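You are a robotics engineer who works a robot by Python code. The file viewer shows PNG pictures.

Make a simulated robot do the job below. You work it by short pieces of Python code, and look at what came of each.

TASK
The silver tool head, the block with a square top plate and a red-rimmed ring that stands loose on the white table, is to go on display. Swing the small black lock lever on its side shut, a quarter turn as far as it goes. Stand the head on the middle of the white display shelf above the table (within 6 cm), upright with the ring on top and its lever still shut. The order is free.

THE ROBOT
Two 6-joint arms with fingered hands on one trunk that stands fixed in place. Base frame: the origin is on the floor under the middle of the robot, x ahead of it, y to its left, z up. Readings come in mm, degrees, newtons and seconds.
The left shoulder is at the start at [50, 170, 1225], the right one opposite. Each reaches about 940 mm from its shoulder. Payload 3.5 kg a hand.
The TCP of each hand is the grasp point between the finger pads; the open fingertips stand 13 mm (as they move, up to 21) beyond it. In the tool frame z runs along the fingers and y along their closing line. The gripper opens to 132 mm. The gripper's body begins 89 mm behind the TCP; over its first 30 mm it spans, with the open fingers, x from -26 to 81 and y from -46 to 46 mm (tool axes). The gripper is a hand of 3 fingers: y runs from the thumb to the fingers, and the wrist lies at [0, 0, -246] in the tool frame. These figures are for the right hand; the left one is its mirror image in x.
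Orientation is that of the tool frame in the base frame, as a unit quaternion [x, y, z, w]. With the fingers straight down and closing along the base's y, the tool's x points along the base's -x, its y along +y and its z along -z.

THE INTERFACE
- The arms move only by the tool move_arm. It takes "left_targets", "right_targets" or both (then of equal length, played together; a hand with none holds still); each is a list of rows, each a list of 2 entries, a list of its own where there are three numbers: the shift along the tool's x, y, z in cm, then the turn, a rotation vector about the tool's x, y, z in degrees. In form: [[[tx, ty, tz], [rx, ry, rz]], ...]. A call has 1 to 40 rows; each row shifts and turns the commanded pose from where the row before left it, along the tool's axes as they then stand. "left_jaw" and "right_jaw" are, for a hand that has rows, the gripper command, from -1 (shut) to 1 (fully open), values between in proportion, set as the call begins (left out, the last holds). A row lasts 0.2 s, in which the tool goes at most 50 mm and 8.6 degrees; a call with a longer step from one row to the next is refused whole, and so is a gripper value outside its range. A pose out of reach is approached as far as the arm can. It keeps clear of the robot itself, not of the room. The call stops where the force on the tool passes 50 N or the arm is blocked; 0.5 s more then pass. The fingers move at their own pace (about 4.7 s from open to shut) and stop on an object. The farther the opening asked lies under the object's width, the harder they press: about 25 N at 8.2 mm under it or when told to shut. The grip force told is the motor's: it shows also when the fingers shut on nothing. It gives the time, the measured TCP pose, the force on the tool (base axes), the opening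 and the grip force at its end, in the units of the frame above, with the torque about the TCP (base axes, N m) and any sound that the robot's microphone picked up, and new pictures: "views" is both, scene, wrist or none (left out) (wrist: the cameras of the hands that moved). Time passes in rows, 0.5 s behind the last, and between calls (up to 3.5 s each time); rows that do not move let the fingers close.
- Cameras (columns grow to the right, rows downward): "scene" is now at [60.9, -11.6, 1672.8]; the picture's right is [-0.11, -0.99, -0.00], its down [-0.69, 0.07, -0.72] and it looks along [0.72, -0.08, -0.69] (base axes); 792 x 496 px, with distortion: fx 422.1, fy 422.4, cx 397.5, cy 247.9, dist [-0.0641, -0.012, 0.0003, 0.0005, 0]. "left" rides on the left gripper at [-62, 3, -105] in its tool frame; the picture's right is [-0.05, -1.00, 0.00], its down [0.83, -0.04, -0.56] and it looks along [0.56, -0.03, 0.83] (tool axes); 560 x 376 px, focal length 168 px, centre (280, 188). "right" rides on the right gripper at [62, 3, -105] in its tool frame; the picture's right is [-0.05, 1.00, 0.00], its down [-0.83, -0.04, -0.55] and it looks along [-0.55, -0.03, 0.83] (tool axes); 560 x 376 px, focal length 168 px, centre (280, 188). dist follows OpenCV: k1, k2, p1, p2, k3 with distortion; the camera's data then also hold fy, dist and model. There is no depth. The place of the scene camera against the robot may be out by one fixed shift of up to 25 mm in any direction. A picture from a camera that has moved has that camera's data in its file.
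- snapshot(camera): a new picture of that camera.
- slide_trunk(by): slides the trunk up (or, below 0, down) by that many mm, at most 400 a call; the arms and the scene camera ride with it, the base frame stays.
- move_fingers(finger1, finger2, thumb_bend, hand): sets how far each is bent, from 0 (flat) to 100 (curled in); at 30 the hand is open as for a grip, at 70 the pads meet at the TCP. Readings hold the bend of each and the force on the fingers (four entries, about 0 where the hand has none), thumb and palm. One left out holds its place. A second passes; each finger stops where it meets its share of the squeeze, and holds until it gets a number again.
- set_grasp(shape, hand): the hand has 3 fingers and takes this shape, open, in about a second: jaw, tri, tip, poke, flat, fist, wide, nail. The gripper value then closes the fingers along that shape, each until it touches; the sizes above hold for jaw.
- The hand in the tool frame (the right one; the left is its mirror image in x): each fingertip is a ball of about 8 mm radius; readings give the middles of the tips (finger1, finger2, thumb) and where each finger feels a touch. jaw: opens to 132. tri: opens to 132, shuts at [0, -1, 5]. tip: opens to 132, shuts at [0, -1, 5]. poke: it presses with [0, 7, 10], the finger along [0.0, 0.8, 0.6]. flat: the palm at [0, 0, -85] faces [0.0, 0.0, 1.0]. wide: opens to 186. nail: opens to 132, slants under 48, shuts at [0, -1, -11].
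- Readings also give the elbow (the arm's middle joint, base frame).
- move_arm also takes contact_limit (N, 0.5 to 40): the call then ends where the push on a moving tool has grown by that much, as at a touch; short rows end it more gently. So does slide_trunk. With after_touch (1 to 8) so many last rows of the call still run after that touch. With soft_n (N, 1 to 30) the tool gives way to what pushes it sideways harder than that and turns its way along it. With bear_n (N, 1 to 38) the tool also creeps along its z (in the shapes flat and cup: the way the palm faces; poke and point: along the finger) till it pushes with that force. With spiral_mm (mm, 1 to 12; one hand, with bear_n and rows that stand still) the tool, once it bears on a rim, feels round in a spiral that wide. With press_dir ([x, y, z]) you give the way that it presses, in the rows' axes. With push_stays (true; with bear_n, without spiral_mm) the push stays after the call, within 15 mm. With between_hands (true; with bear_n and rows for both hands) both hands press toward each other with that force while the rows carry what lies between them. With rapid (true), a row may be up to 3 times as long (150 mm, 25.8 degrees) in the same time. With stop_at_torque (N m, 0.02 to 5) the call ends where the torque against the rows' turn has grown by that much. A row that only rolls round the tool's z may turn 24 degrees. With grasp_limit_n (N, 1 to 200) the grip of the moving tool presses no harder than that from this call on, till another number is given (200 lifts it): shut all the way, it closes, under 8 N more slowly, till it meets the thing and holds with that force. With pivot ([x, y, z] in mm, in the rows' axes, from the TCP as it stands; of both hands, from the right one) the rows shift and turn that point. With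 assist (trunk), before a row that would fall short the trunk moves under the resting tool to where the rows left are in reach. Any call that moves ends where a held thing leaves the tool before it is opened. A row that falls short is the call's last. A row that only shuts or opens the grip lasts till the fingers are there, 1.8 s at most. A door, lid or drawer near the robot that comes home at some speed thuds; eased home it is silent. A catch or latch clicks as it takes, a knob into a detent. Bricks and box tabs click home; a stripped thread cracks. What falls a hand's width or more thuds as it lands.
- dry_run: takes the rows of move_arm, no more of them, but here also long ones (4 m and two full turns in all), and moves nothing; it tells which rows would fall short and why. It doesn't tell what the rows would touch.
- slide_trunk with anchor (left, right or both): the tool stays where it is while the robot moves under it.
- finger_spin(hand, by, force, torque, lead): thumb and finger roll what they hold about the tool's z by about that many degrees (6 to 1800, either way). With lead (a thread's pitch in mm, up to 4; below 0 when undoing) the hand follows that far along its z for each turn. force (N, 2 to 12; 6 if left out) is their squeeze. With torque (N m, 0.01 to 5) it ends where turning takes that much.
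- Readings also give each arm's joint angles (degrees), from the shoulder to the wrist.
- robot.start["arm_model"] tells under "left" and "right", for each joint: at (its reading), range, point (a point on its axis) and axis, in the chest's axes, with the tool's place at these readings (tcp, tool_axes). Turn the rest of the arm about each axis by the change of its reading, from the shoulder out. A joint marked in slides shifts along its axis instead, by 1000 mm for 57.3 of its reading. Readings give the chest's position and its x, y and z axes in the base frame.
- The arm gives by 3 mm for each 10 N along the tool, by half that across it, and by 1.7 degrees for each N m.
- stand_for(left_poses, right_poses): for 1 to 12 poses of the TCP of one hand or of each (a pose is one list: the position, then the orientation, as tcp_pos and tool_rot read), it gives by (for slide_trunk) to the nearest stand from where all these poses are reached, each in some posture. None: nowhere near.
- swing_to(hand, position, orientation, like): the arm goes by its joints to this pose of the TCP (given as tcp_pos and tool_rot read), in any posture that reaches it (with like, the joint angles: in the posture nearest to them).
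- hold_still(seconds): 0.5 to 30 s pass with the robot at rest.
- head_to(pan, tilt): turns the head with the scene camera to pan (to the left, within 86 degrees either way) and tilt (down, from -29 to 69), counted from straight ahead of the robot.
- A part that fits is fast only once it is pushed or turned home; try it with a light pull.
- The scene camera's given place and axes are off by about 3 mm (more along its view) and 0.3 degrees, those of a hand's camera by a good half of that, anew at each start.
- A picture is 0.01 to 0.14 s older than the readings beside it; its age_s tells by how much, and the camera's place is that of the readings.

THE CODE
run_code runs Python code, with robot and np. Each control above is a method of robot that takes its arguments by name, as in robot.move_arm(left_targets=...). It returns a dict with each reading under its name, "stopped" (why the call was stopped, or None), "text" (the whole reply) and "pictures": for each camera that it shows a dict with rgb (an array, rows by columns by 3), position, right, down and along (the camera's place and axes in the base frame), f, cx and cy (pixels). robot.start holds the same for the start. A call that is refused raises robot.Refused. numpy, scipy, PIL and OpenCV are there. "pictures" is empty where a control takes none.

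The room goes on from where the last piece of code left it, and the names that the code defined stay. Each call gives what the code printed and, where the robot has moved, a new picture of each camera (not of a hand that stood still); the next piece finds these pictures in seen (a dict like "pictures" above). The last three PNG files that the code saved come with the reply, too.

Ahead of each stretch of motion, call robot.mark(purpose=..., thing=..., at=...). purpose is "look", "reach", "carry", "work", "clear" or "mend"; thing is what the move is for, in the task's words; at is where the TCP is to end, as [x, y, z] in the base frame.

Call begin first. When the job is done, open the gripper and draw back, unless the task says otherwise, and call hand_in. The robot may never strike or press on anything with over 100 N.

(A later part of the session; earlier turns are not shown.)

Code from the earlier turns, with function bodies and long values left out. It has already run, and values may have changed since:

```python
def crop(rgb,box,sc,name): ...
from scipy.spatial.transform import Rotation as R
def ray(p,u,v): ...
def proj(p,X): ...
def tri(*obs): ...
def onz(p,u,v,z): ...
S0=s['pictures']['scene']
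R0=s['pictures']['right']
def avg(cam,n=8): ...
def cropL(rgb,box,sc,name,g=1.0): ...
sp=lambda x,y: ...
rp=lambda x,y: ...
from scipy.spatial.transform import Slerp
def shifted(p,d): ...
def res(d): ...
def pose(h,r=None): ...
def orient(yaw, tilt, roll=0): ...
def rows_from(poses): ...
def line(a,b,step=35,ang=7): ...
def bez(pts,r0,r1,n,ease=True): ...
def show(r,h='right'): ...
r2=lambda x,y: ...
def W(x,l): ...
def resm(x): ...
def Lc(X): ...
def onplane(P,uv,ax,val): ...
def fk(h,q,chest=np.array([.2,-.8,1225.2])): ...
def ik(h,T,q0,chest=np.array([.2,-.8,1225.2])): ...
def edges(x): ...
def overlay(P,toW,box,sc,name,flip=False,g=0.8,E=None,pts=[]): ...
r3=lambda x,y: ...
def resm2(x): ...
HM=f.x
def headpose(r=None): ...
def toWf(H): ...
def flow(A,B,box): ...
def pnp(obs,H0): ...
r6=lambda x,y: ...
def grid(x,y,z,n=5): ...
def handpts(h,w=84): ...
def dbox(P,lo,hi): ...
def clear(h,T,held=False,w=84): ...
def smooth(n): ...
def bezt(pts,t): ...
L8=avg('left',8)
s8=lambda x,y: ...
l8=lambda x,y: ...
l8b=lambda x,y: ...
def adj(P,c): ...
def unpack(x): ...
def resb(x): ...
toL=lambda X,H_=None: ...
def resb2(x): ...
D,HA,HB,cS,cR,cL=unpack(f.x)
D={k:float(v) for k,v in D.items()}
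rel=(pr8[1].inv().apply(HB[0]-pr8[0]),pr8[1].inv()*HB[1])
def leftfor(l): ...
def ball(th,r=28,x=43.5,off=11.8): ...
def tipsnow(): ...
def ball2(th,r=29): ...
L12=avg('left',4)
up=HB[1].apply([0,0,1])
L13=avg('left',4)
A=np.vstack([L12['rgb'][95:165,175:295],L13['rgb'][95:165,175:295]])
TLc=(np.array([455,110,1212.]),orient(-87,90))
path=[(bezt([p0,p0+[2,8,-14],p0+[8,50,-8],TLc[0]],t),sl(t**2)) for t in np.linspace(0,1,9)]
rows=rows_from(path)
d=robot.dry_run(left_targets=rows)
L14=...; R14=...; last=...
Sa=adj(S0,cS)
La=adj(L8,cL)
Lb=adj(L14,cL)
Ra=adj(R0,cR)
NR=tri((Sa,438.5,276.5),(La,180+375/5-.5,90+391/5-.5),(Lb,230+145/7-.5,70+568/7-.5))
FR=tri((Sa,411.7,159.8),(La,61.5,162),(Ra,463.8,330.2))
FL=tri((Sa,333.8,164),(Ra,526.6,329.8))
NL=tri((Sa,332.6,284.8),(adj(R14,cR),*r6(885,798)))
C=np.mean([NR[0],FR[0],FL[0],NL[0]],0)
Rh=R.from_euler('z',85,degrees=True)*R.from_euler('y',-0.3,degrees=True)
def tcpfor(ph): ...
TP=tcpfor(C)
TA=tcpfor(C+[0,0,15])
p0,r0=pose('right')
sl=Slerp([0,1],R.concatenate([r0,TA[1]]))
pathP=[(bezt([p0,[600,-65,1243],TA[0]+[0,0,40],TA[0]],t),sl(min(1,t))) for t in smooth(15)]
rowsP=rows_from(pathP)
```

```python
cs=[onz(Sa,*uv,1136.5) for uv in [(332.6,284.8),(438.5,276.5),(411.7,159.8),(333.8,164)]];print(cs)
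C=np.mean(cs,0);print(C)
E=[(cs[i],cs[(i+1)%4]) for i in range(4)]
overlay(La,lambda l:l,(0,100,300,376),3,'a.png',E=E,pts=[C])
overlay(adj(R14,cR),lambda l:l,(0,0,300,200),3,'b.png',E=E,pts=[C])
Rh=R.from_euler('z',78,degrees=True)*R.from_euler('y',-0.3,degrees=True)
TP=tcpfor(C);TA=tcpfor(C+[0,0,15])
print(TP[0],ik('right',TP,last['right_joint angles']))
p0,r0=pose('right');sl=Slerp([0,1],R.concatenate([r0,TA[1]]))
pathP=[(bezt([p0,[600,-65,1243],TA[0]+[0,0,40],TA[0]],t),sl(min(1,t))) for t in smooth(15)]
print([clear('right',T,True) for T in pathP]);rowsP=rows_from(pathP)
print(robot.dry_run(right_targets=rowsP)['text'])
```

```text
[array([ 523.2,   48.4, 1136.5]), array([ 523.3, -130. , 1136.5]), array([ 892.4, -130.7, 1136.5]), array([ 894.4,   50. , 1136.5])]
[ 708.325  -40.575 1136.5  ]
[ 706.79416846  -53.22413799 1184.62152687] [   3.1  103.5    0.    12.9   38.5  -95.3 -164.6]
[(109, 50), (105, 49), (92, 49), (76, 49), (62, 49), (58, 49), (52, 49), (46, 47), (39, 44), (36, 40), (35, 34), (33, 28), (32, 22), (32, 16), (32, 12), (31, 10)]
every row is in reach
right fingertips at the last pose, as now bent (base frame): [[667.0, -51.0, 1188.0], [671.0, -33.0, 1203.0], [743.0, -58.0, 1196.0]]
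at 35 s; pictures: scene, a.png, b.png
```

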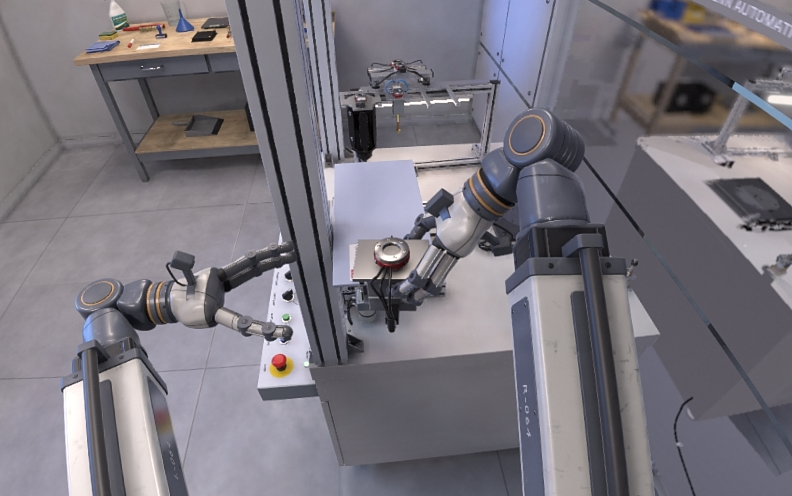

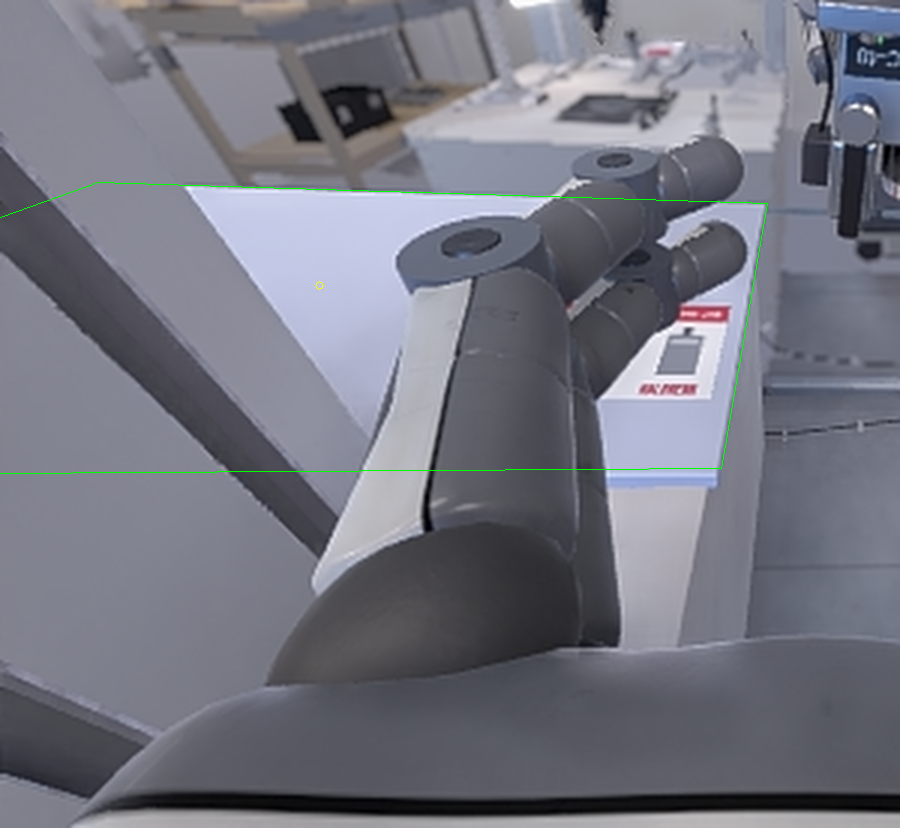

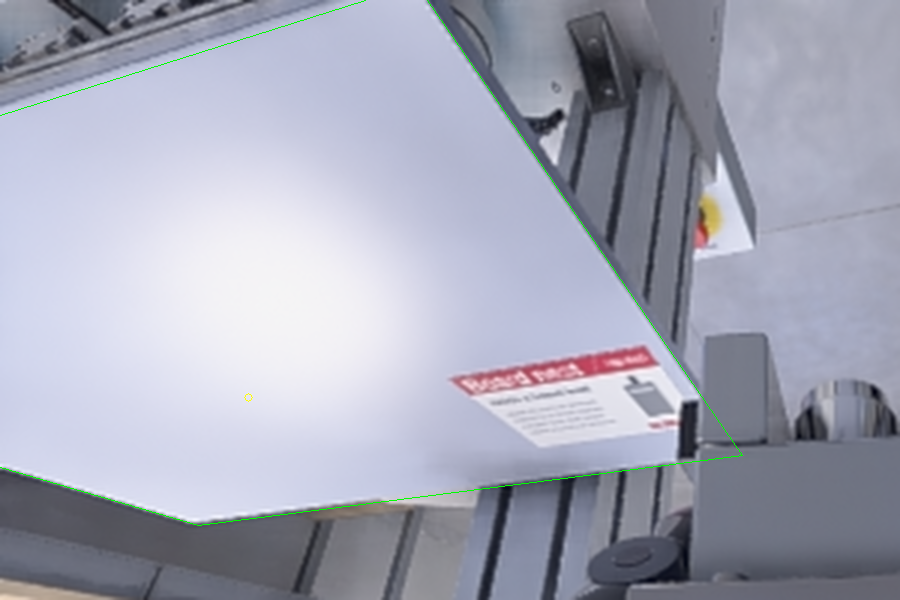

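```python
robot.mark(purpose='carry',thing='silver tool head to the middle of the display shelf',at=TP[0].round().tolist())
last=robot.move_arm(right_targets=rowsP);show(last)
Hc=headpose();print(Hc[0],Hc[1].as_euler('ZYX',degrees=True))
if not last['stopped']:
    p0,r0=pose('right');dz=np.cumsum([0,4,3,2,2,2,2,2,2,2,2])
    last=robot.move_arm(right_targets=rows_from([(p0-[0,0,z],r0) for z in dz]),contact_limit=7);show(last)
    Hc=headpose();print(Hc[0],Hc[1].as_euler('ZYX',degrees=True))
R15=avg('right',4);cropL(R15['rgb'][::-1,::-1],(140,90,420,320),4,'b.png',0.8)
```

```text
stopped None
  tcp_pos [707.4, -53.8, 1198.1]
  tool_rot [-0.595, 0.731, 0.212, 0.258]
  wrist_force [-0.4, -0.2, -9.3]
  ft_torque [-0.12, -0.04, -0.01]
  grip_width 59.7
  finger_force 24.8
  finger forces [12.5, 12.1, 0.1, 0.0, 24.7, 0.0]
  fingertips [[12.4, 40.0, 5.3], [-12.3, 39.8, 4.4], [-0.1, -36.0, 4.0]]
  joint angles [3.3, 105.0, 0.0, 13.0, 38.7, -96.5, -164.0]
  chest [1.8, 0.4, 1224.3]
  > right joints allow a turn about the tool's z of: [330.0, 0.0]
[ 709.01769162  -40.92546377 1150.04113113] [78.27159388 -0.59017902 -0.11818574]
stopped stopped in row 5 (right hand): the force on the tool changed by as much as was asked; the commanded pose now lies on the row's line, as far along as the tool got
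  tcp_pos [708.5, -53.5, 1192.9]
  tool_rot [-0.595, 0.731, 0.213, 0.256]
  wrist_force [0.3, -0.5, -6.3]
  ft_torque [-0.11, 0.06, 0.03]
  grip_width 59.7
  finger_force 25.3
  finger forces [12.7, 12.0, 0.0, 0.0, 24.7, 0.0]
  fingertips [[12.4, 40.0, 5.3], [-12.3, 39.8, 4.4], [-0.1, -36.0, 4.0]]
  joint angles [3.2, 104.3, 0.0, 13.0, 38.7, -96.1, -164.3]
  chest [1.6, 0.3, 1224.3]
  > right joints allow a turn about the tool's z of: [330.0, 0.0]
  > stopped in row 5 (right hand): the force on the tool changed by as much as was asked; the commanded pose now lies on the row's line, as far along as the tool got
[ 709.9023199   -40.66754769 1144.82311208] [78.3476994  -0.49087075  0.10208191]
at 40 s; pictures: scene, right, b.png
```

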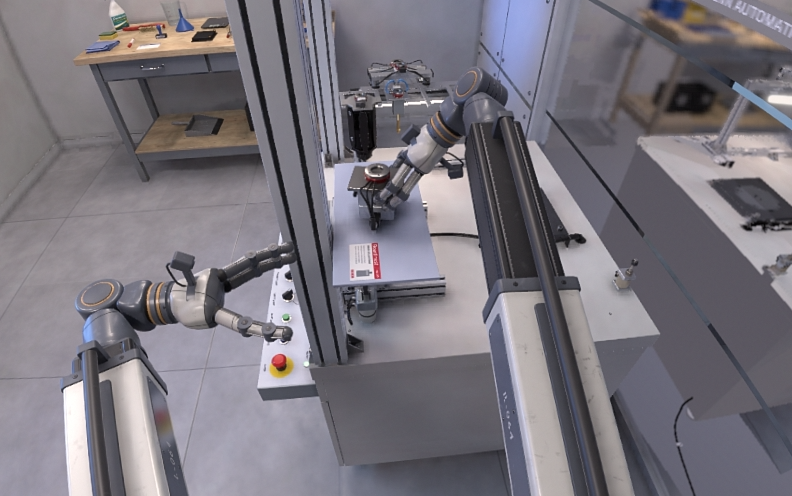

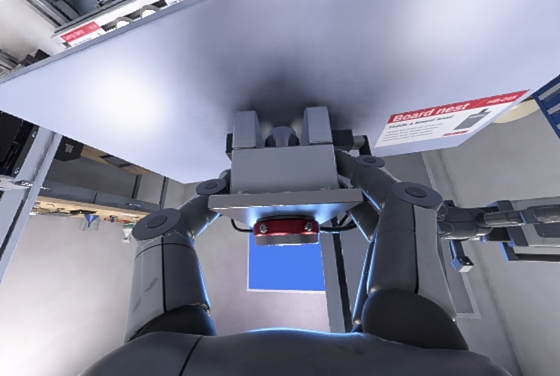

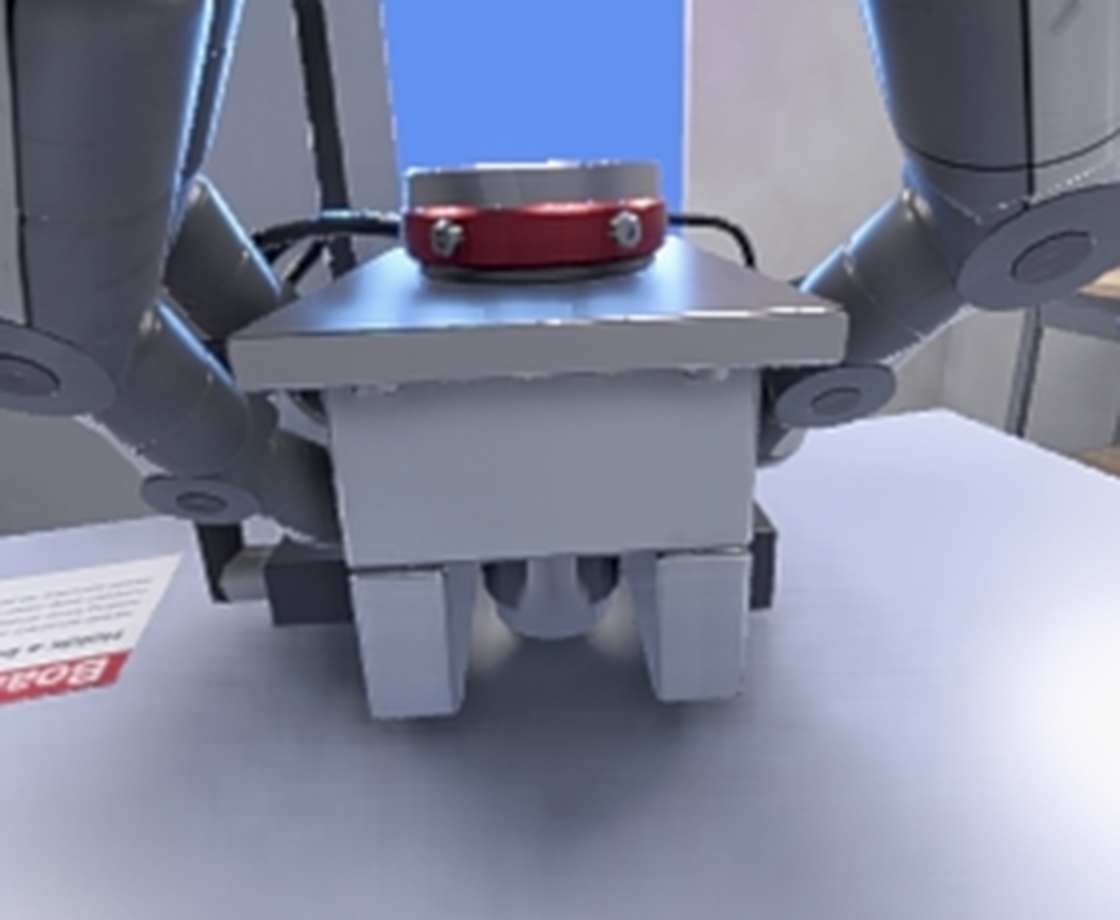

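```python
S15=avg('scene',6)
cropL(R14['rgb'],(140,105,240,160),10,'a.png')
cropL(R15['rgb'],(365,80,545,160),6,'b.png')
overlay(adj(S15,cS),toWf(headpose()),(325,145,445,255),9,'c.png',pts=[C])
print({k:v for k,v in R15.items() if k!='rgb'})
```

```text
{'position': array([ 682.2, -165.3, 1233.8]), 'right': array([-0.9696,  0.2416,  0.0378]), 'down': array([0.1077, 0.283 , 0.9531]), 'along': array([ 0.2195,  0.9281, -0.3004]), 'f': 167.6, 'cx': 280.0, 'cy': 188.0, 'age_s': 0.043}
at 40 s; pictures: a.png, b.png, c.png
```

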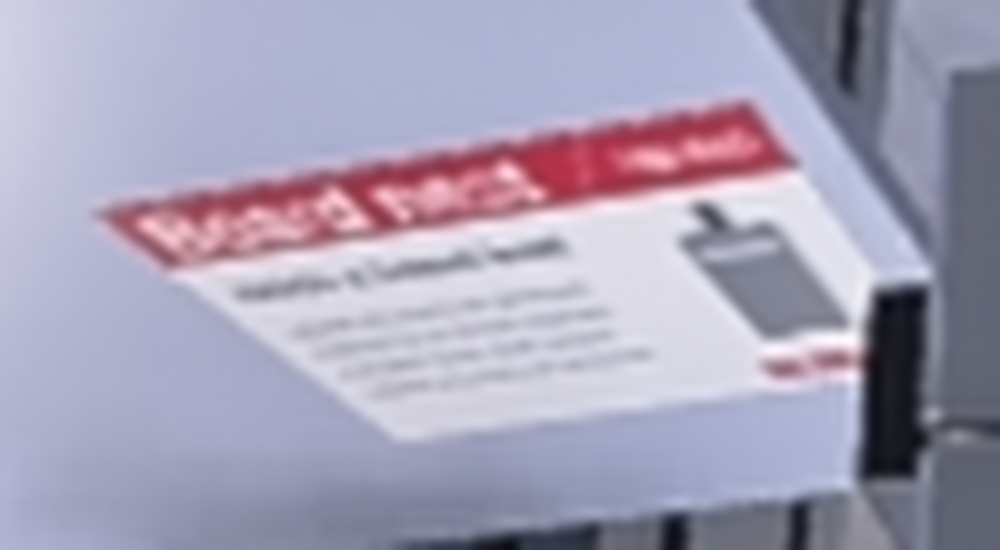

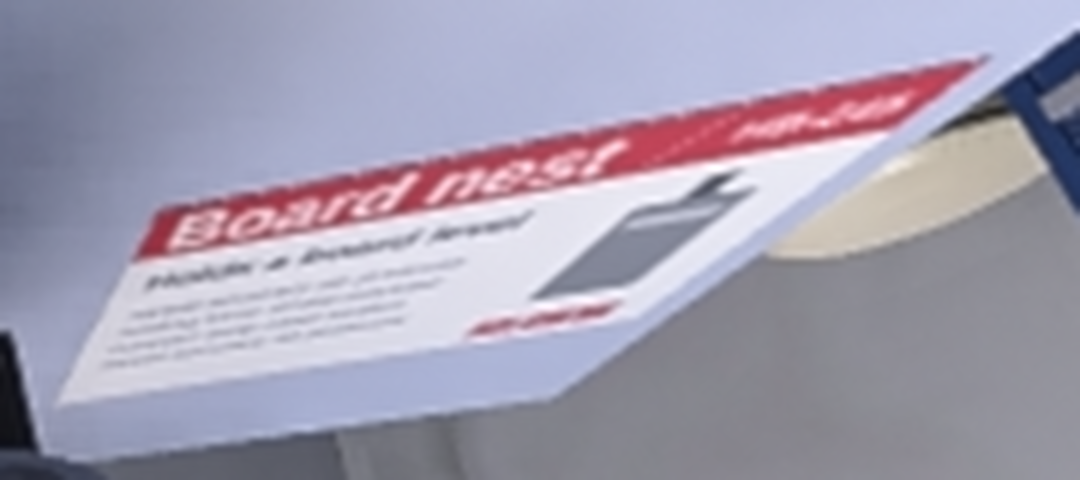

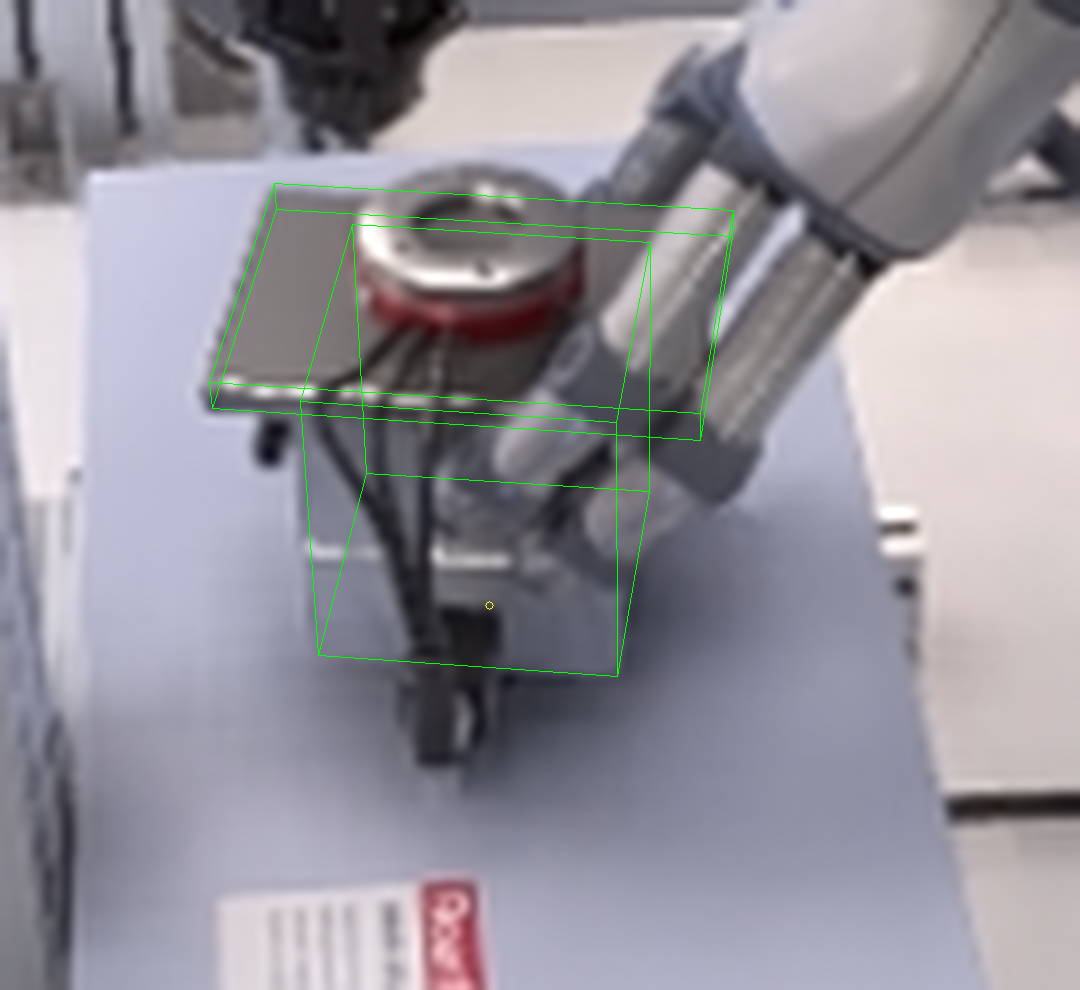

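```python
A_=adj(R14,cR);B_=adj(R15,cR)
fa=lambda x,y:(140+x/10-.5,105+y/10-.5);fb=lambda x,y:(365+x/6-.5,80+y/6-.5)
for u,v in [((88,210),(158,208)),((750,97),(997,54)),((398,441),(55,408))]: print(tri((A_,*fa(*u)),(B_,*fb(*v))))
a,b,zt,th,a2,b2,zr,zm=HM[4:12]
f4=lambda x,y:(559-(140+x/4-.5),375-(90+y/4-.5))
o=[((-a,b,zt),f4(228,338)),((-a,-b,zt),f4(848,312)),((-a,b,zt-th),f4(236,392)),((-a,-b,zt-th),f4(845,362)),((-a2,b2,0),f4(371,719)),((-a2,-b2,0),f4(743,699)),((-a2,b2,zm),f4(349,570)),((-a2,-b2,zm),f4(752,550))]
Hn,e=pnp([(B_,l,uv) for l,uv in o],headpose());print(Hn[0],Hn[1].as_euler('ZYX',degrees=True),e)
print(last['right_elbow'])
```

```text
(array([ 618.6,  -33.7, 1136. ]), [0.5, 0.5])
(array([ 530.6,  -34. , 1136.2]), [0.3, 0.3])
(array([ 618.6,   18. , 1136.8]), [0.2, 0.2])
[ 709.70613372  -41.10939295 1142.16262225] [77.83261107 -0.48631122  0.1398961 ] [ 0.4  0.1 -0.3  0.4 -0.2  0.4  0.2 -0.3 -0.4  0.1  0.3  0.3 -0.3 -0.6
  0.3 -0.5]
[580.6, -202.1, 1360.7]
at 40 s; pictures: none, as the robot has not moved
```

```python
p0,r0=pose('right');dz=[0,1,2,2.8,2.8,2.8,2.8]
last=robot.move_arm(right_targets=rows_from([(p0-[0,0,z],r0) for z in dz]),contact_limit=10);show(last)
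Hc=headpose();print(Hc[0],Hc[1].as_euler('ZYX',degrees=True))
R16=avg('right',4);cropL(R16['rgb'][::-1,::-1],(140,90,420,320),4,'b.png',0.8)
```

```text
stopped None
  tcp_pos [708.1, -55.4, 1192.2]
  tool_rot [-0.594, 0.732, 0.212, 0.258]
  wrist_force [1.4, -1.7, -0.5]
  ft_torque [-0.08, 0.09, -0.01]
  grip_width 59.9
  finger_force 25.0
  finger forces [12.5, 11.4, 0.0, 0.0, 26.2, 0.0]
  fingertips [[12.4, 40.0, 5.3], [-12.3, 39.8, 4.4], [-0.1, -36.0, 4.0]]
  joint angles [3.3, 104.3, 0.0, 13.0, 38.8, -96.0, -164.4]
  chest [1.4, 0.2, 1224.4]
  > right joints allow a turn about the tool's z of: [330.0, 0.0]
[ 709.70665992  -42.52531784 1144.14080016] [78.11909873 -0.5843209  -0.06438724]
at 41 s; pictures: scene, left, b.png
```

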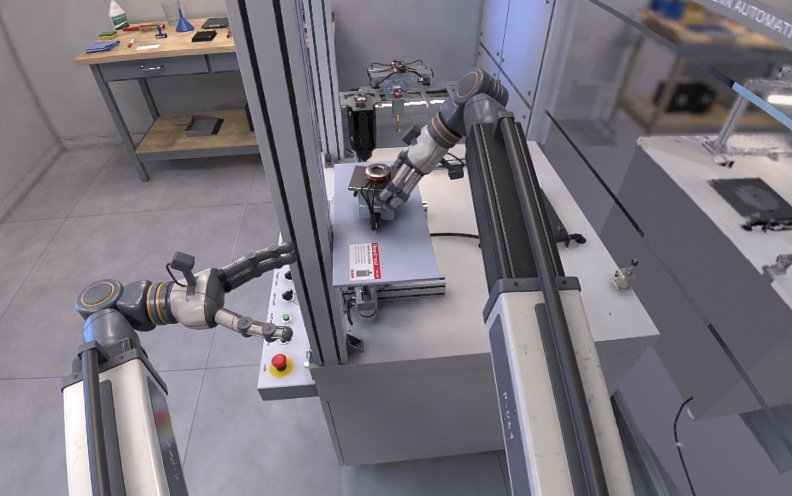

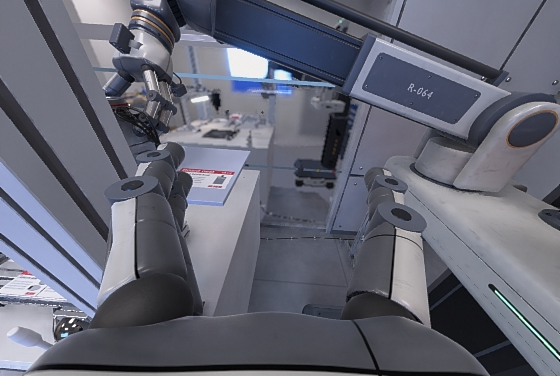

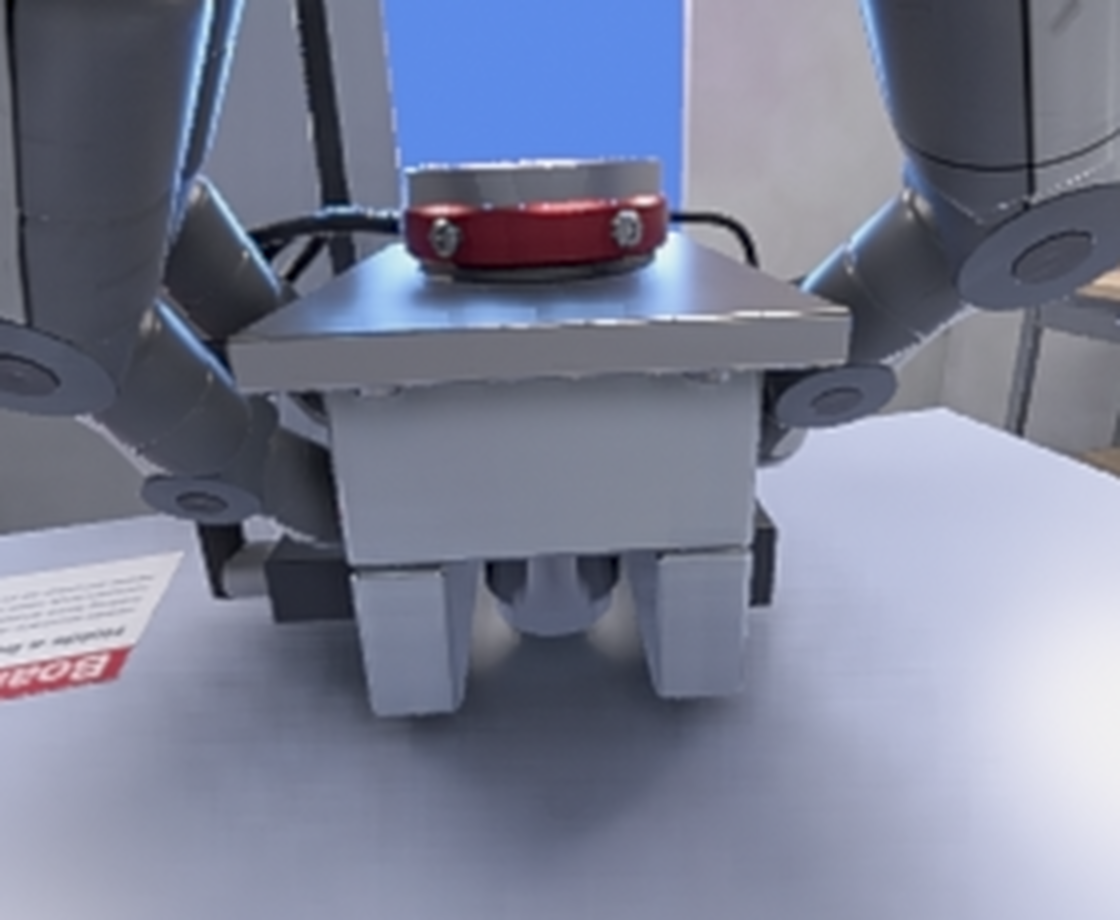

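```python
p0,r0=pose('right')
T1=(p0-r0.apply([0,0,75]),r0);T2=(p0-r0.apply([0,0,150])+[-35,-25,0],orient(60,36))
print(ik('right',T1,last['right_joint angles']),ik('right',T2,last['right_joint angles']))
robot.mark(purpose='clear',thing='silver tool head',at=T2[0].round().tolist())
last=robot.move_arm(right_targets=[[[0,0,0],[0,0,0]]],right_jaw=0.33);show(last)
R17=avg('right',4);cropL(R17['rgb'][::-1,::-1],(140,90,420,320),4,'b.png',0.8)
```

```text
[   7.7  109.     0.    13.8   40.  -102.4 -164.5] [  13.6  117.2    0.    11.2   35.4 -102.9 -151. ]
stopped None
  tcp_pos [709.7, -55.7, 1192.5]
  tool_rot [-0.595, 0.731, 0.212, 0.259]
  wrist_force [0.0, 0.1, -0.4]
  ft_torque [-0.04, -0.01, -0.02]
  grip_width 85.6
  finger_force 0.0
  finger forces [0.0, 0.1, 0.0, 0.0, 0.1, 0.0]
  fingertips [[12.9, 51.8, 5.7], [-11.8, 50.6, 6.1], [-0.6, -52.5, 3.7]]
  joint angles [3.4, 104.3, 0.0, 13.0, 38.9, -96.0, -164.5]
  chest [1.3, 0.2, 1225.8]
  > right joints allow a turn about the tool's z of: [330.0, 0.0]
at 43 s; pictures: scene, right, b.png
```

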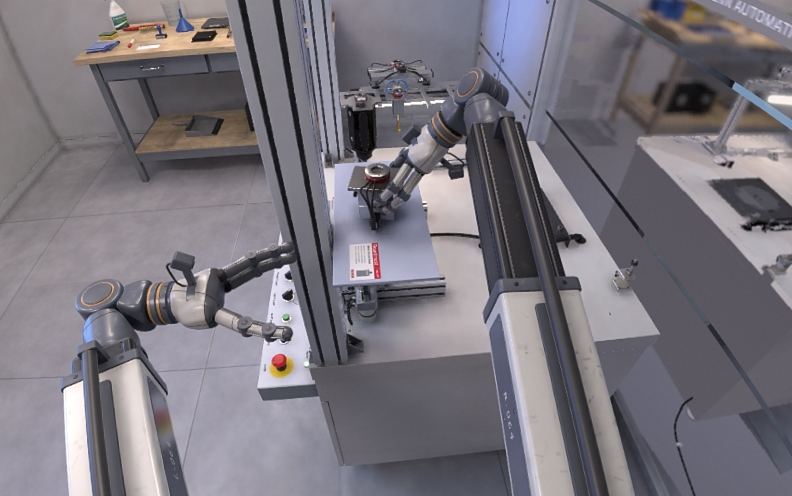

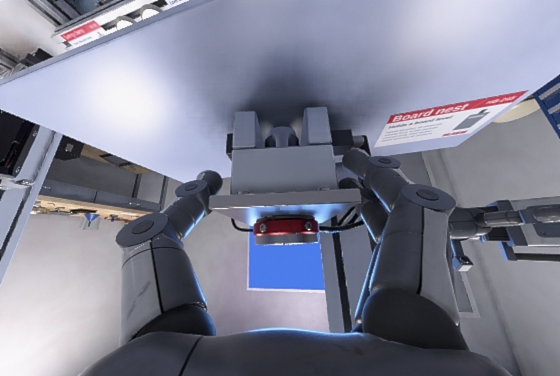

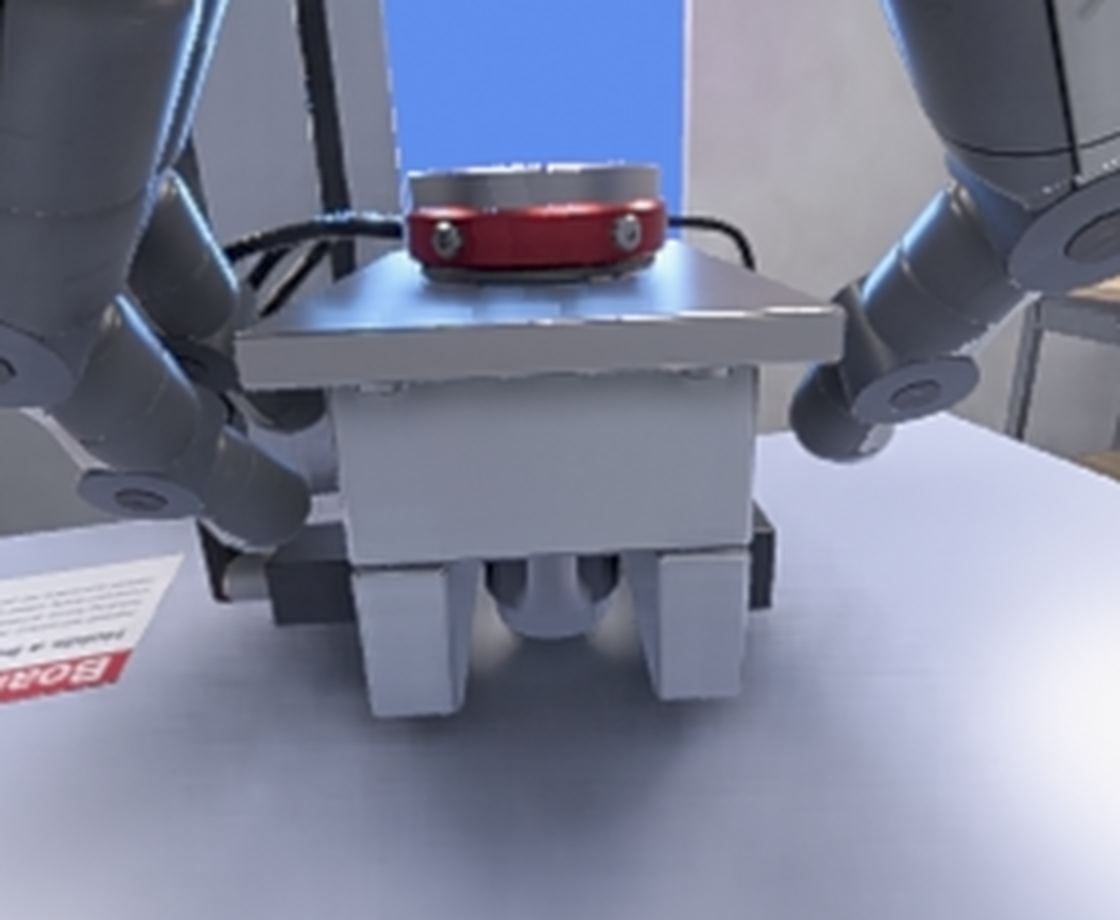

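```python
last=robot.move_arm(right_targets=[[[0,0,-d],[0,0,0]] for d in (0.8,1.6,2.2,2.6)]);show(last)
if not last['stopped']:
    p0,r0=pose('right')
    last=robot.move_arm(right_targets=rows_from(bez([p0,p0-r0.apply([0,0,50]),T2[0]],r0,T2[1],6)),right_jaw=1);show(last)
S18=avg('scene',8);R18=avg('right',4)
w=toWf(Hn)
overlay(adj(S18,cS),w,(325,145,445,255),9,'a.png',E=[],pts=[w((42,D['hy']+40,D['hz'])),w((42,D['hy'],0))])
cropL(R18['rgb'][::-1,::-1],(120,120,420,340),4,'b.png',0.8)
print(proj(adj(S18,cS),[w((42,D['hy']+40,D['hz'])),w((42,D['hy'],0)),w((0,0,91))]),proj(adj(R18,cR),w((0,0,91))))
print('offset from middle',Hn[0]-C)
```

```text
stopped None
  tcp_pos [697.3, -98.0, 1245.6]
  tool_rot [-0.595, 0.731, 0.212, 0.258]
  wrist_force [0.1, -0.6, 0.1]
  ft_torque [0.02, 0.03, 0.0]
  grip_width 86.1
  finger_force 0.1
  finger forces [0.0, 0.0, 0.0, 0.0, 0.0, 0.0]
  fingertips [[12.9, 51.8, 5.7], [-11.8, 50.6, 6.1], [-0.6, -52.5, 3.7]]
  joint angles [7.3, 108.9, 0.0, 13.5, 40.0, -102.0, -164.4]
  chest [1.2, 0.0, 1225.7]
  > right joints allow a turn about the tool's z of: [330.0, 0.0]
stopped None
  tcp_pos [657.3, -172.8, 1309.3]
  tool_rot [-0.474, 0.825, 0.152, 0.267]
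  wrist_force [-0.4, -1.2, -0.1]
  ft_torque [-0.01, -0.03, 0.02]
  grip_width 131.3
  finger_force 0.2
  finger forces [0.1, 0.0, 0.1, 0.0, 0.1, 0.1]
  fingertips [[11.8, 73.4, 5.1], [-12.1, 73.1, 4.3], [1.1, -74.8, 4.5]]
  joint angles [13.4, 117.5, 0.0, 11.2, 35.0, -102.7, -150.6]
  chest [1.2, 0.1, 1225.7]
  > right joints allow a turn about the tool's z of: [320.0, -20.0]
[[355.38738471 196.01332231]
 [360.24035574 200.14067067]
 [377.67059958 170.15392062]] [[294.50051298 173.23278681]]
offset from middle [ 1.38113372 -0.53439295  5.66262225]
at 46 s; pictures: scene, right, a.png, b.png
```

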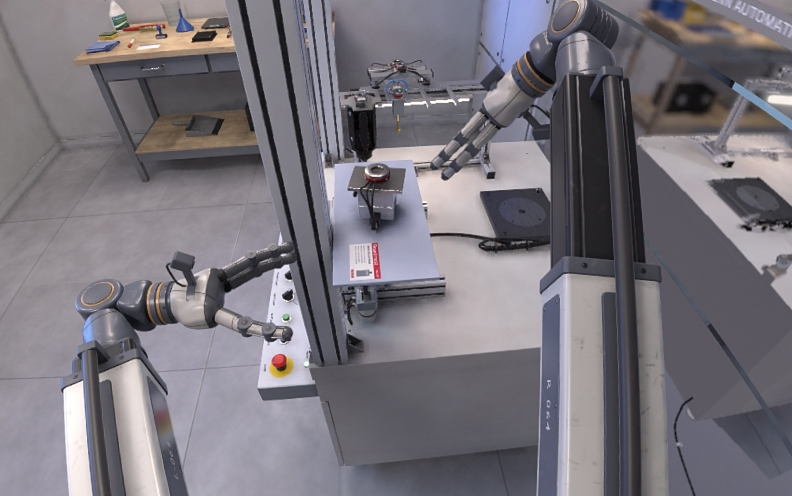

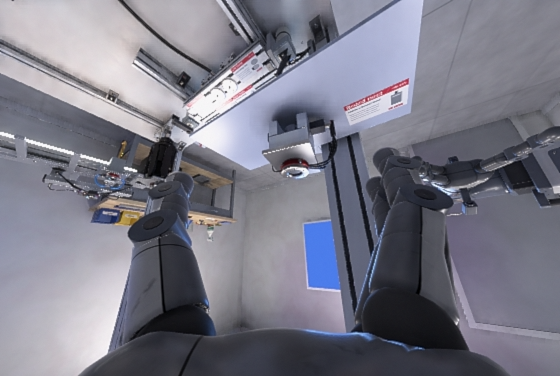

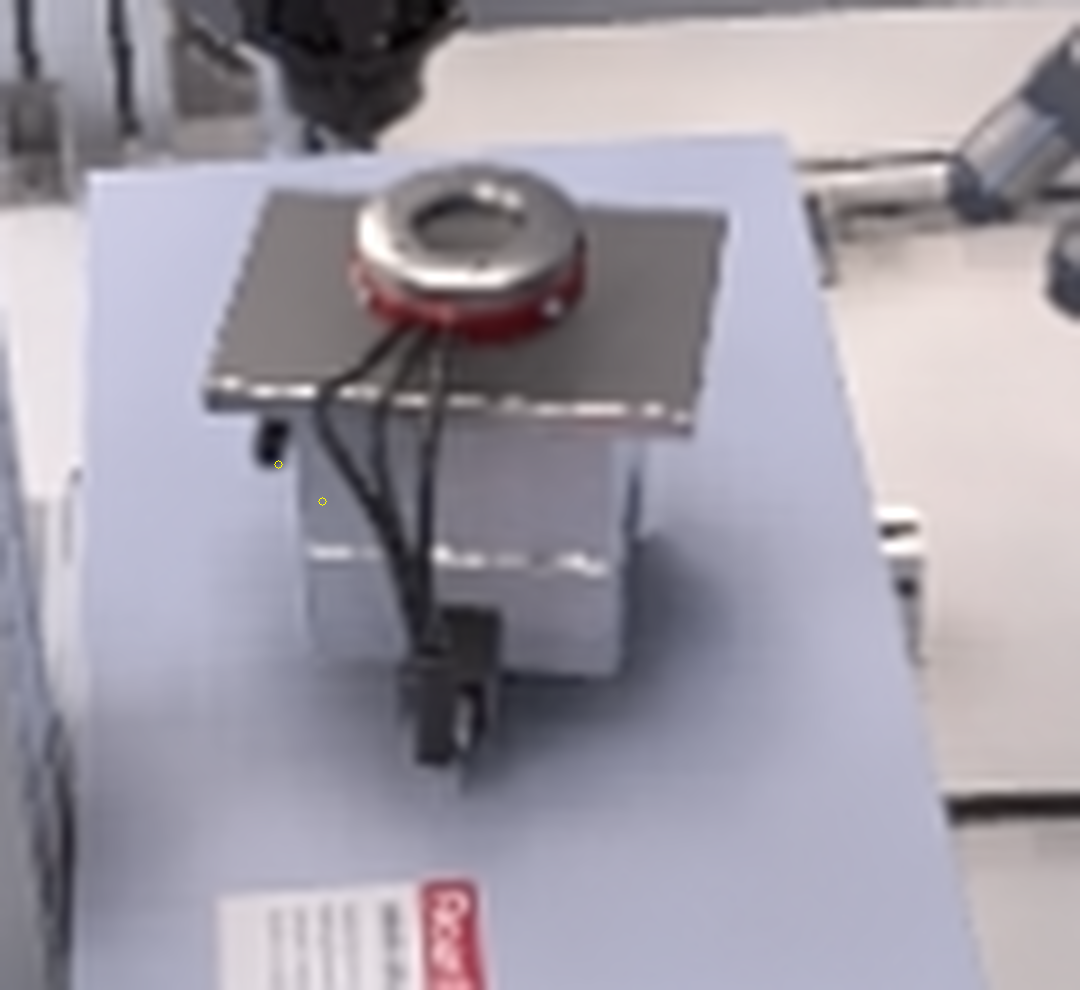

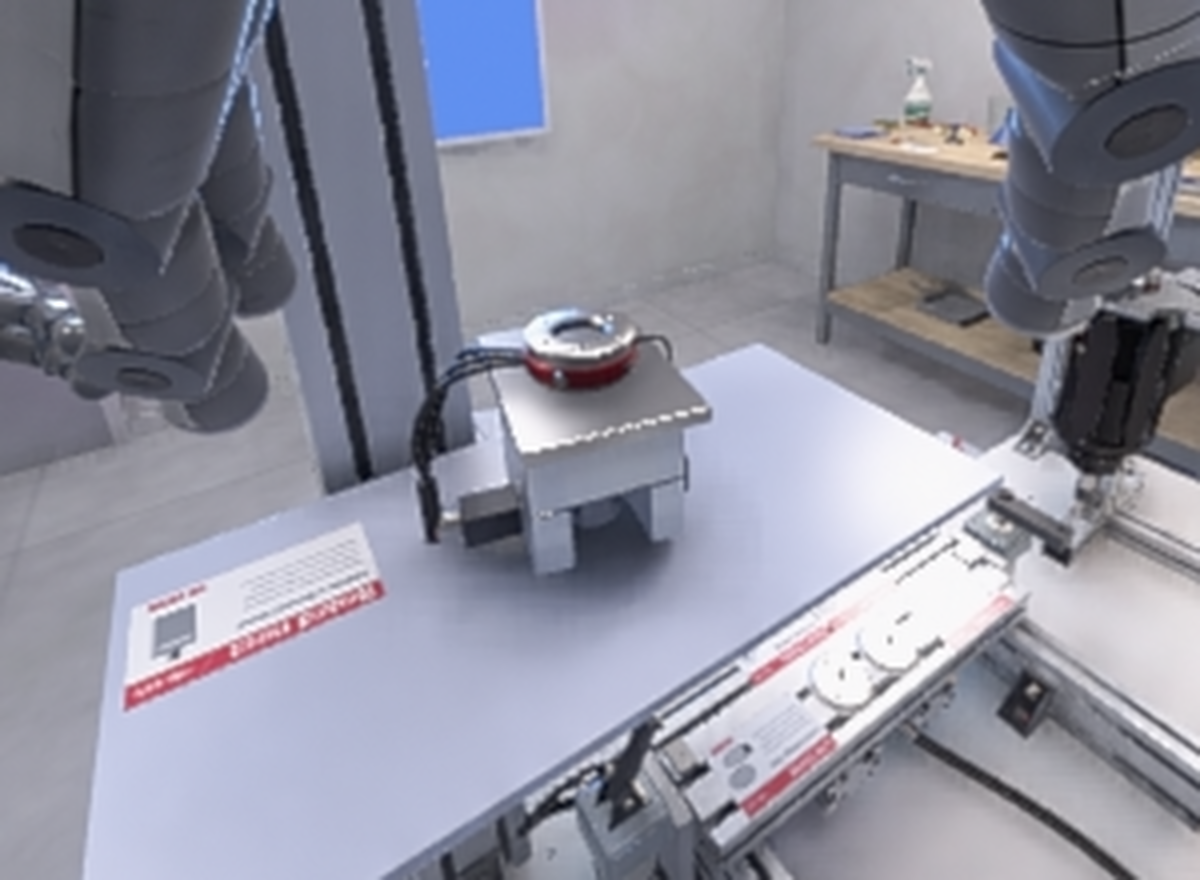

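Request:
hand_in()

```text
Handed in.
```

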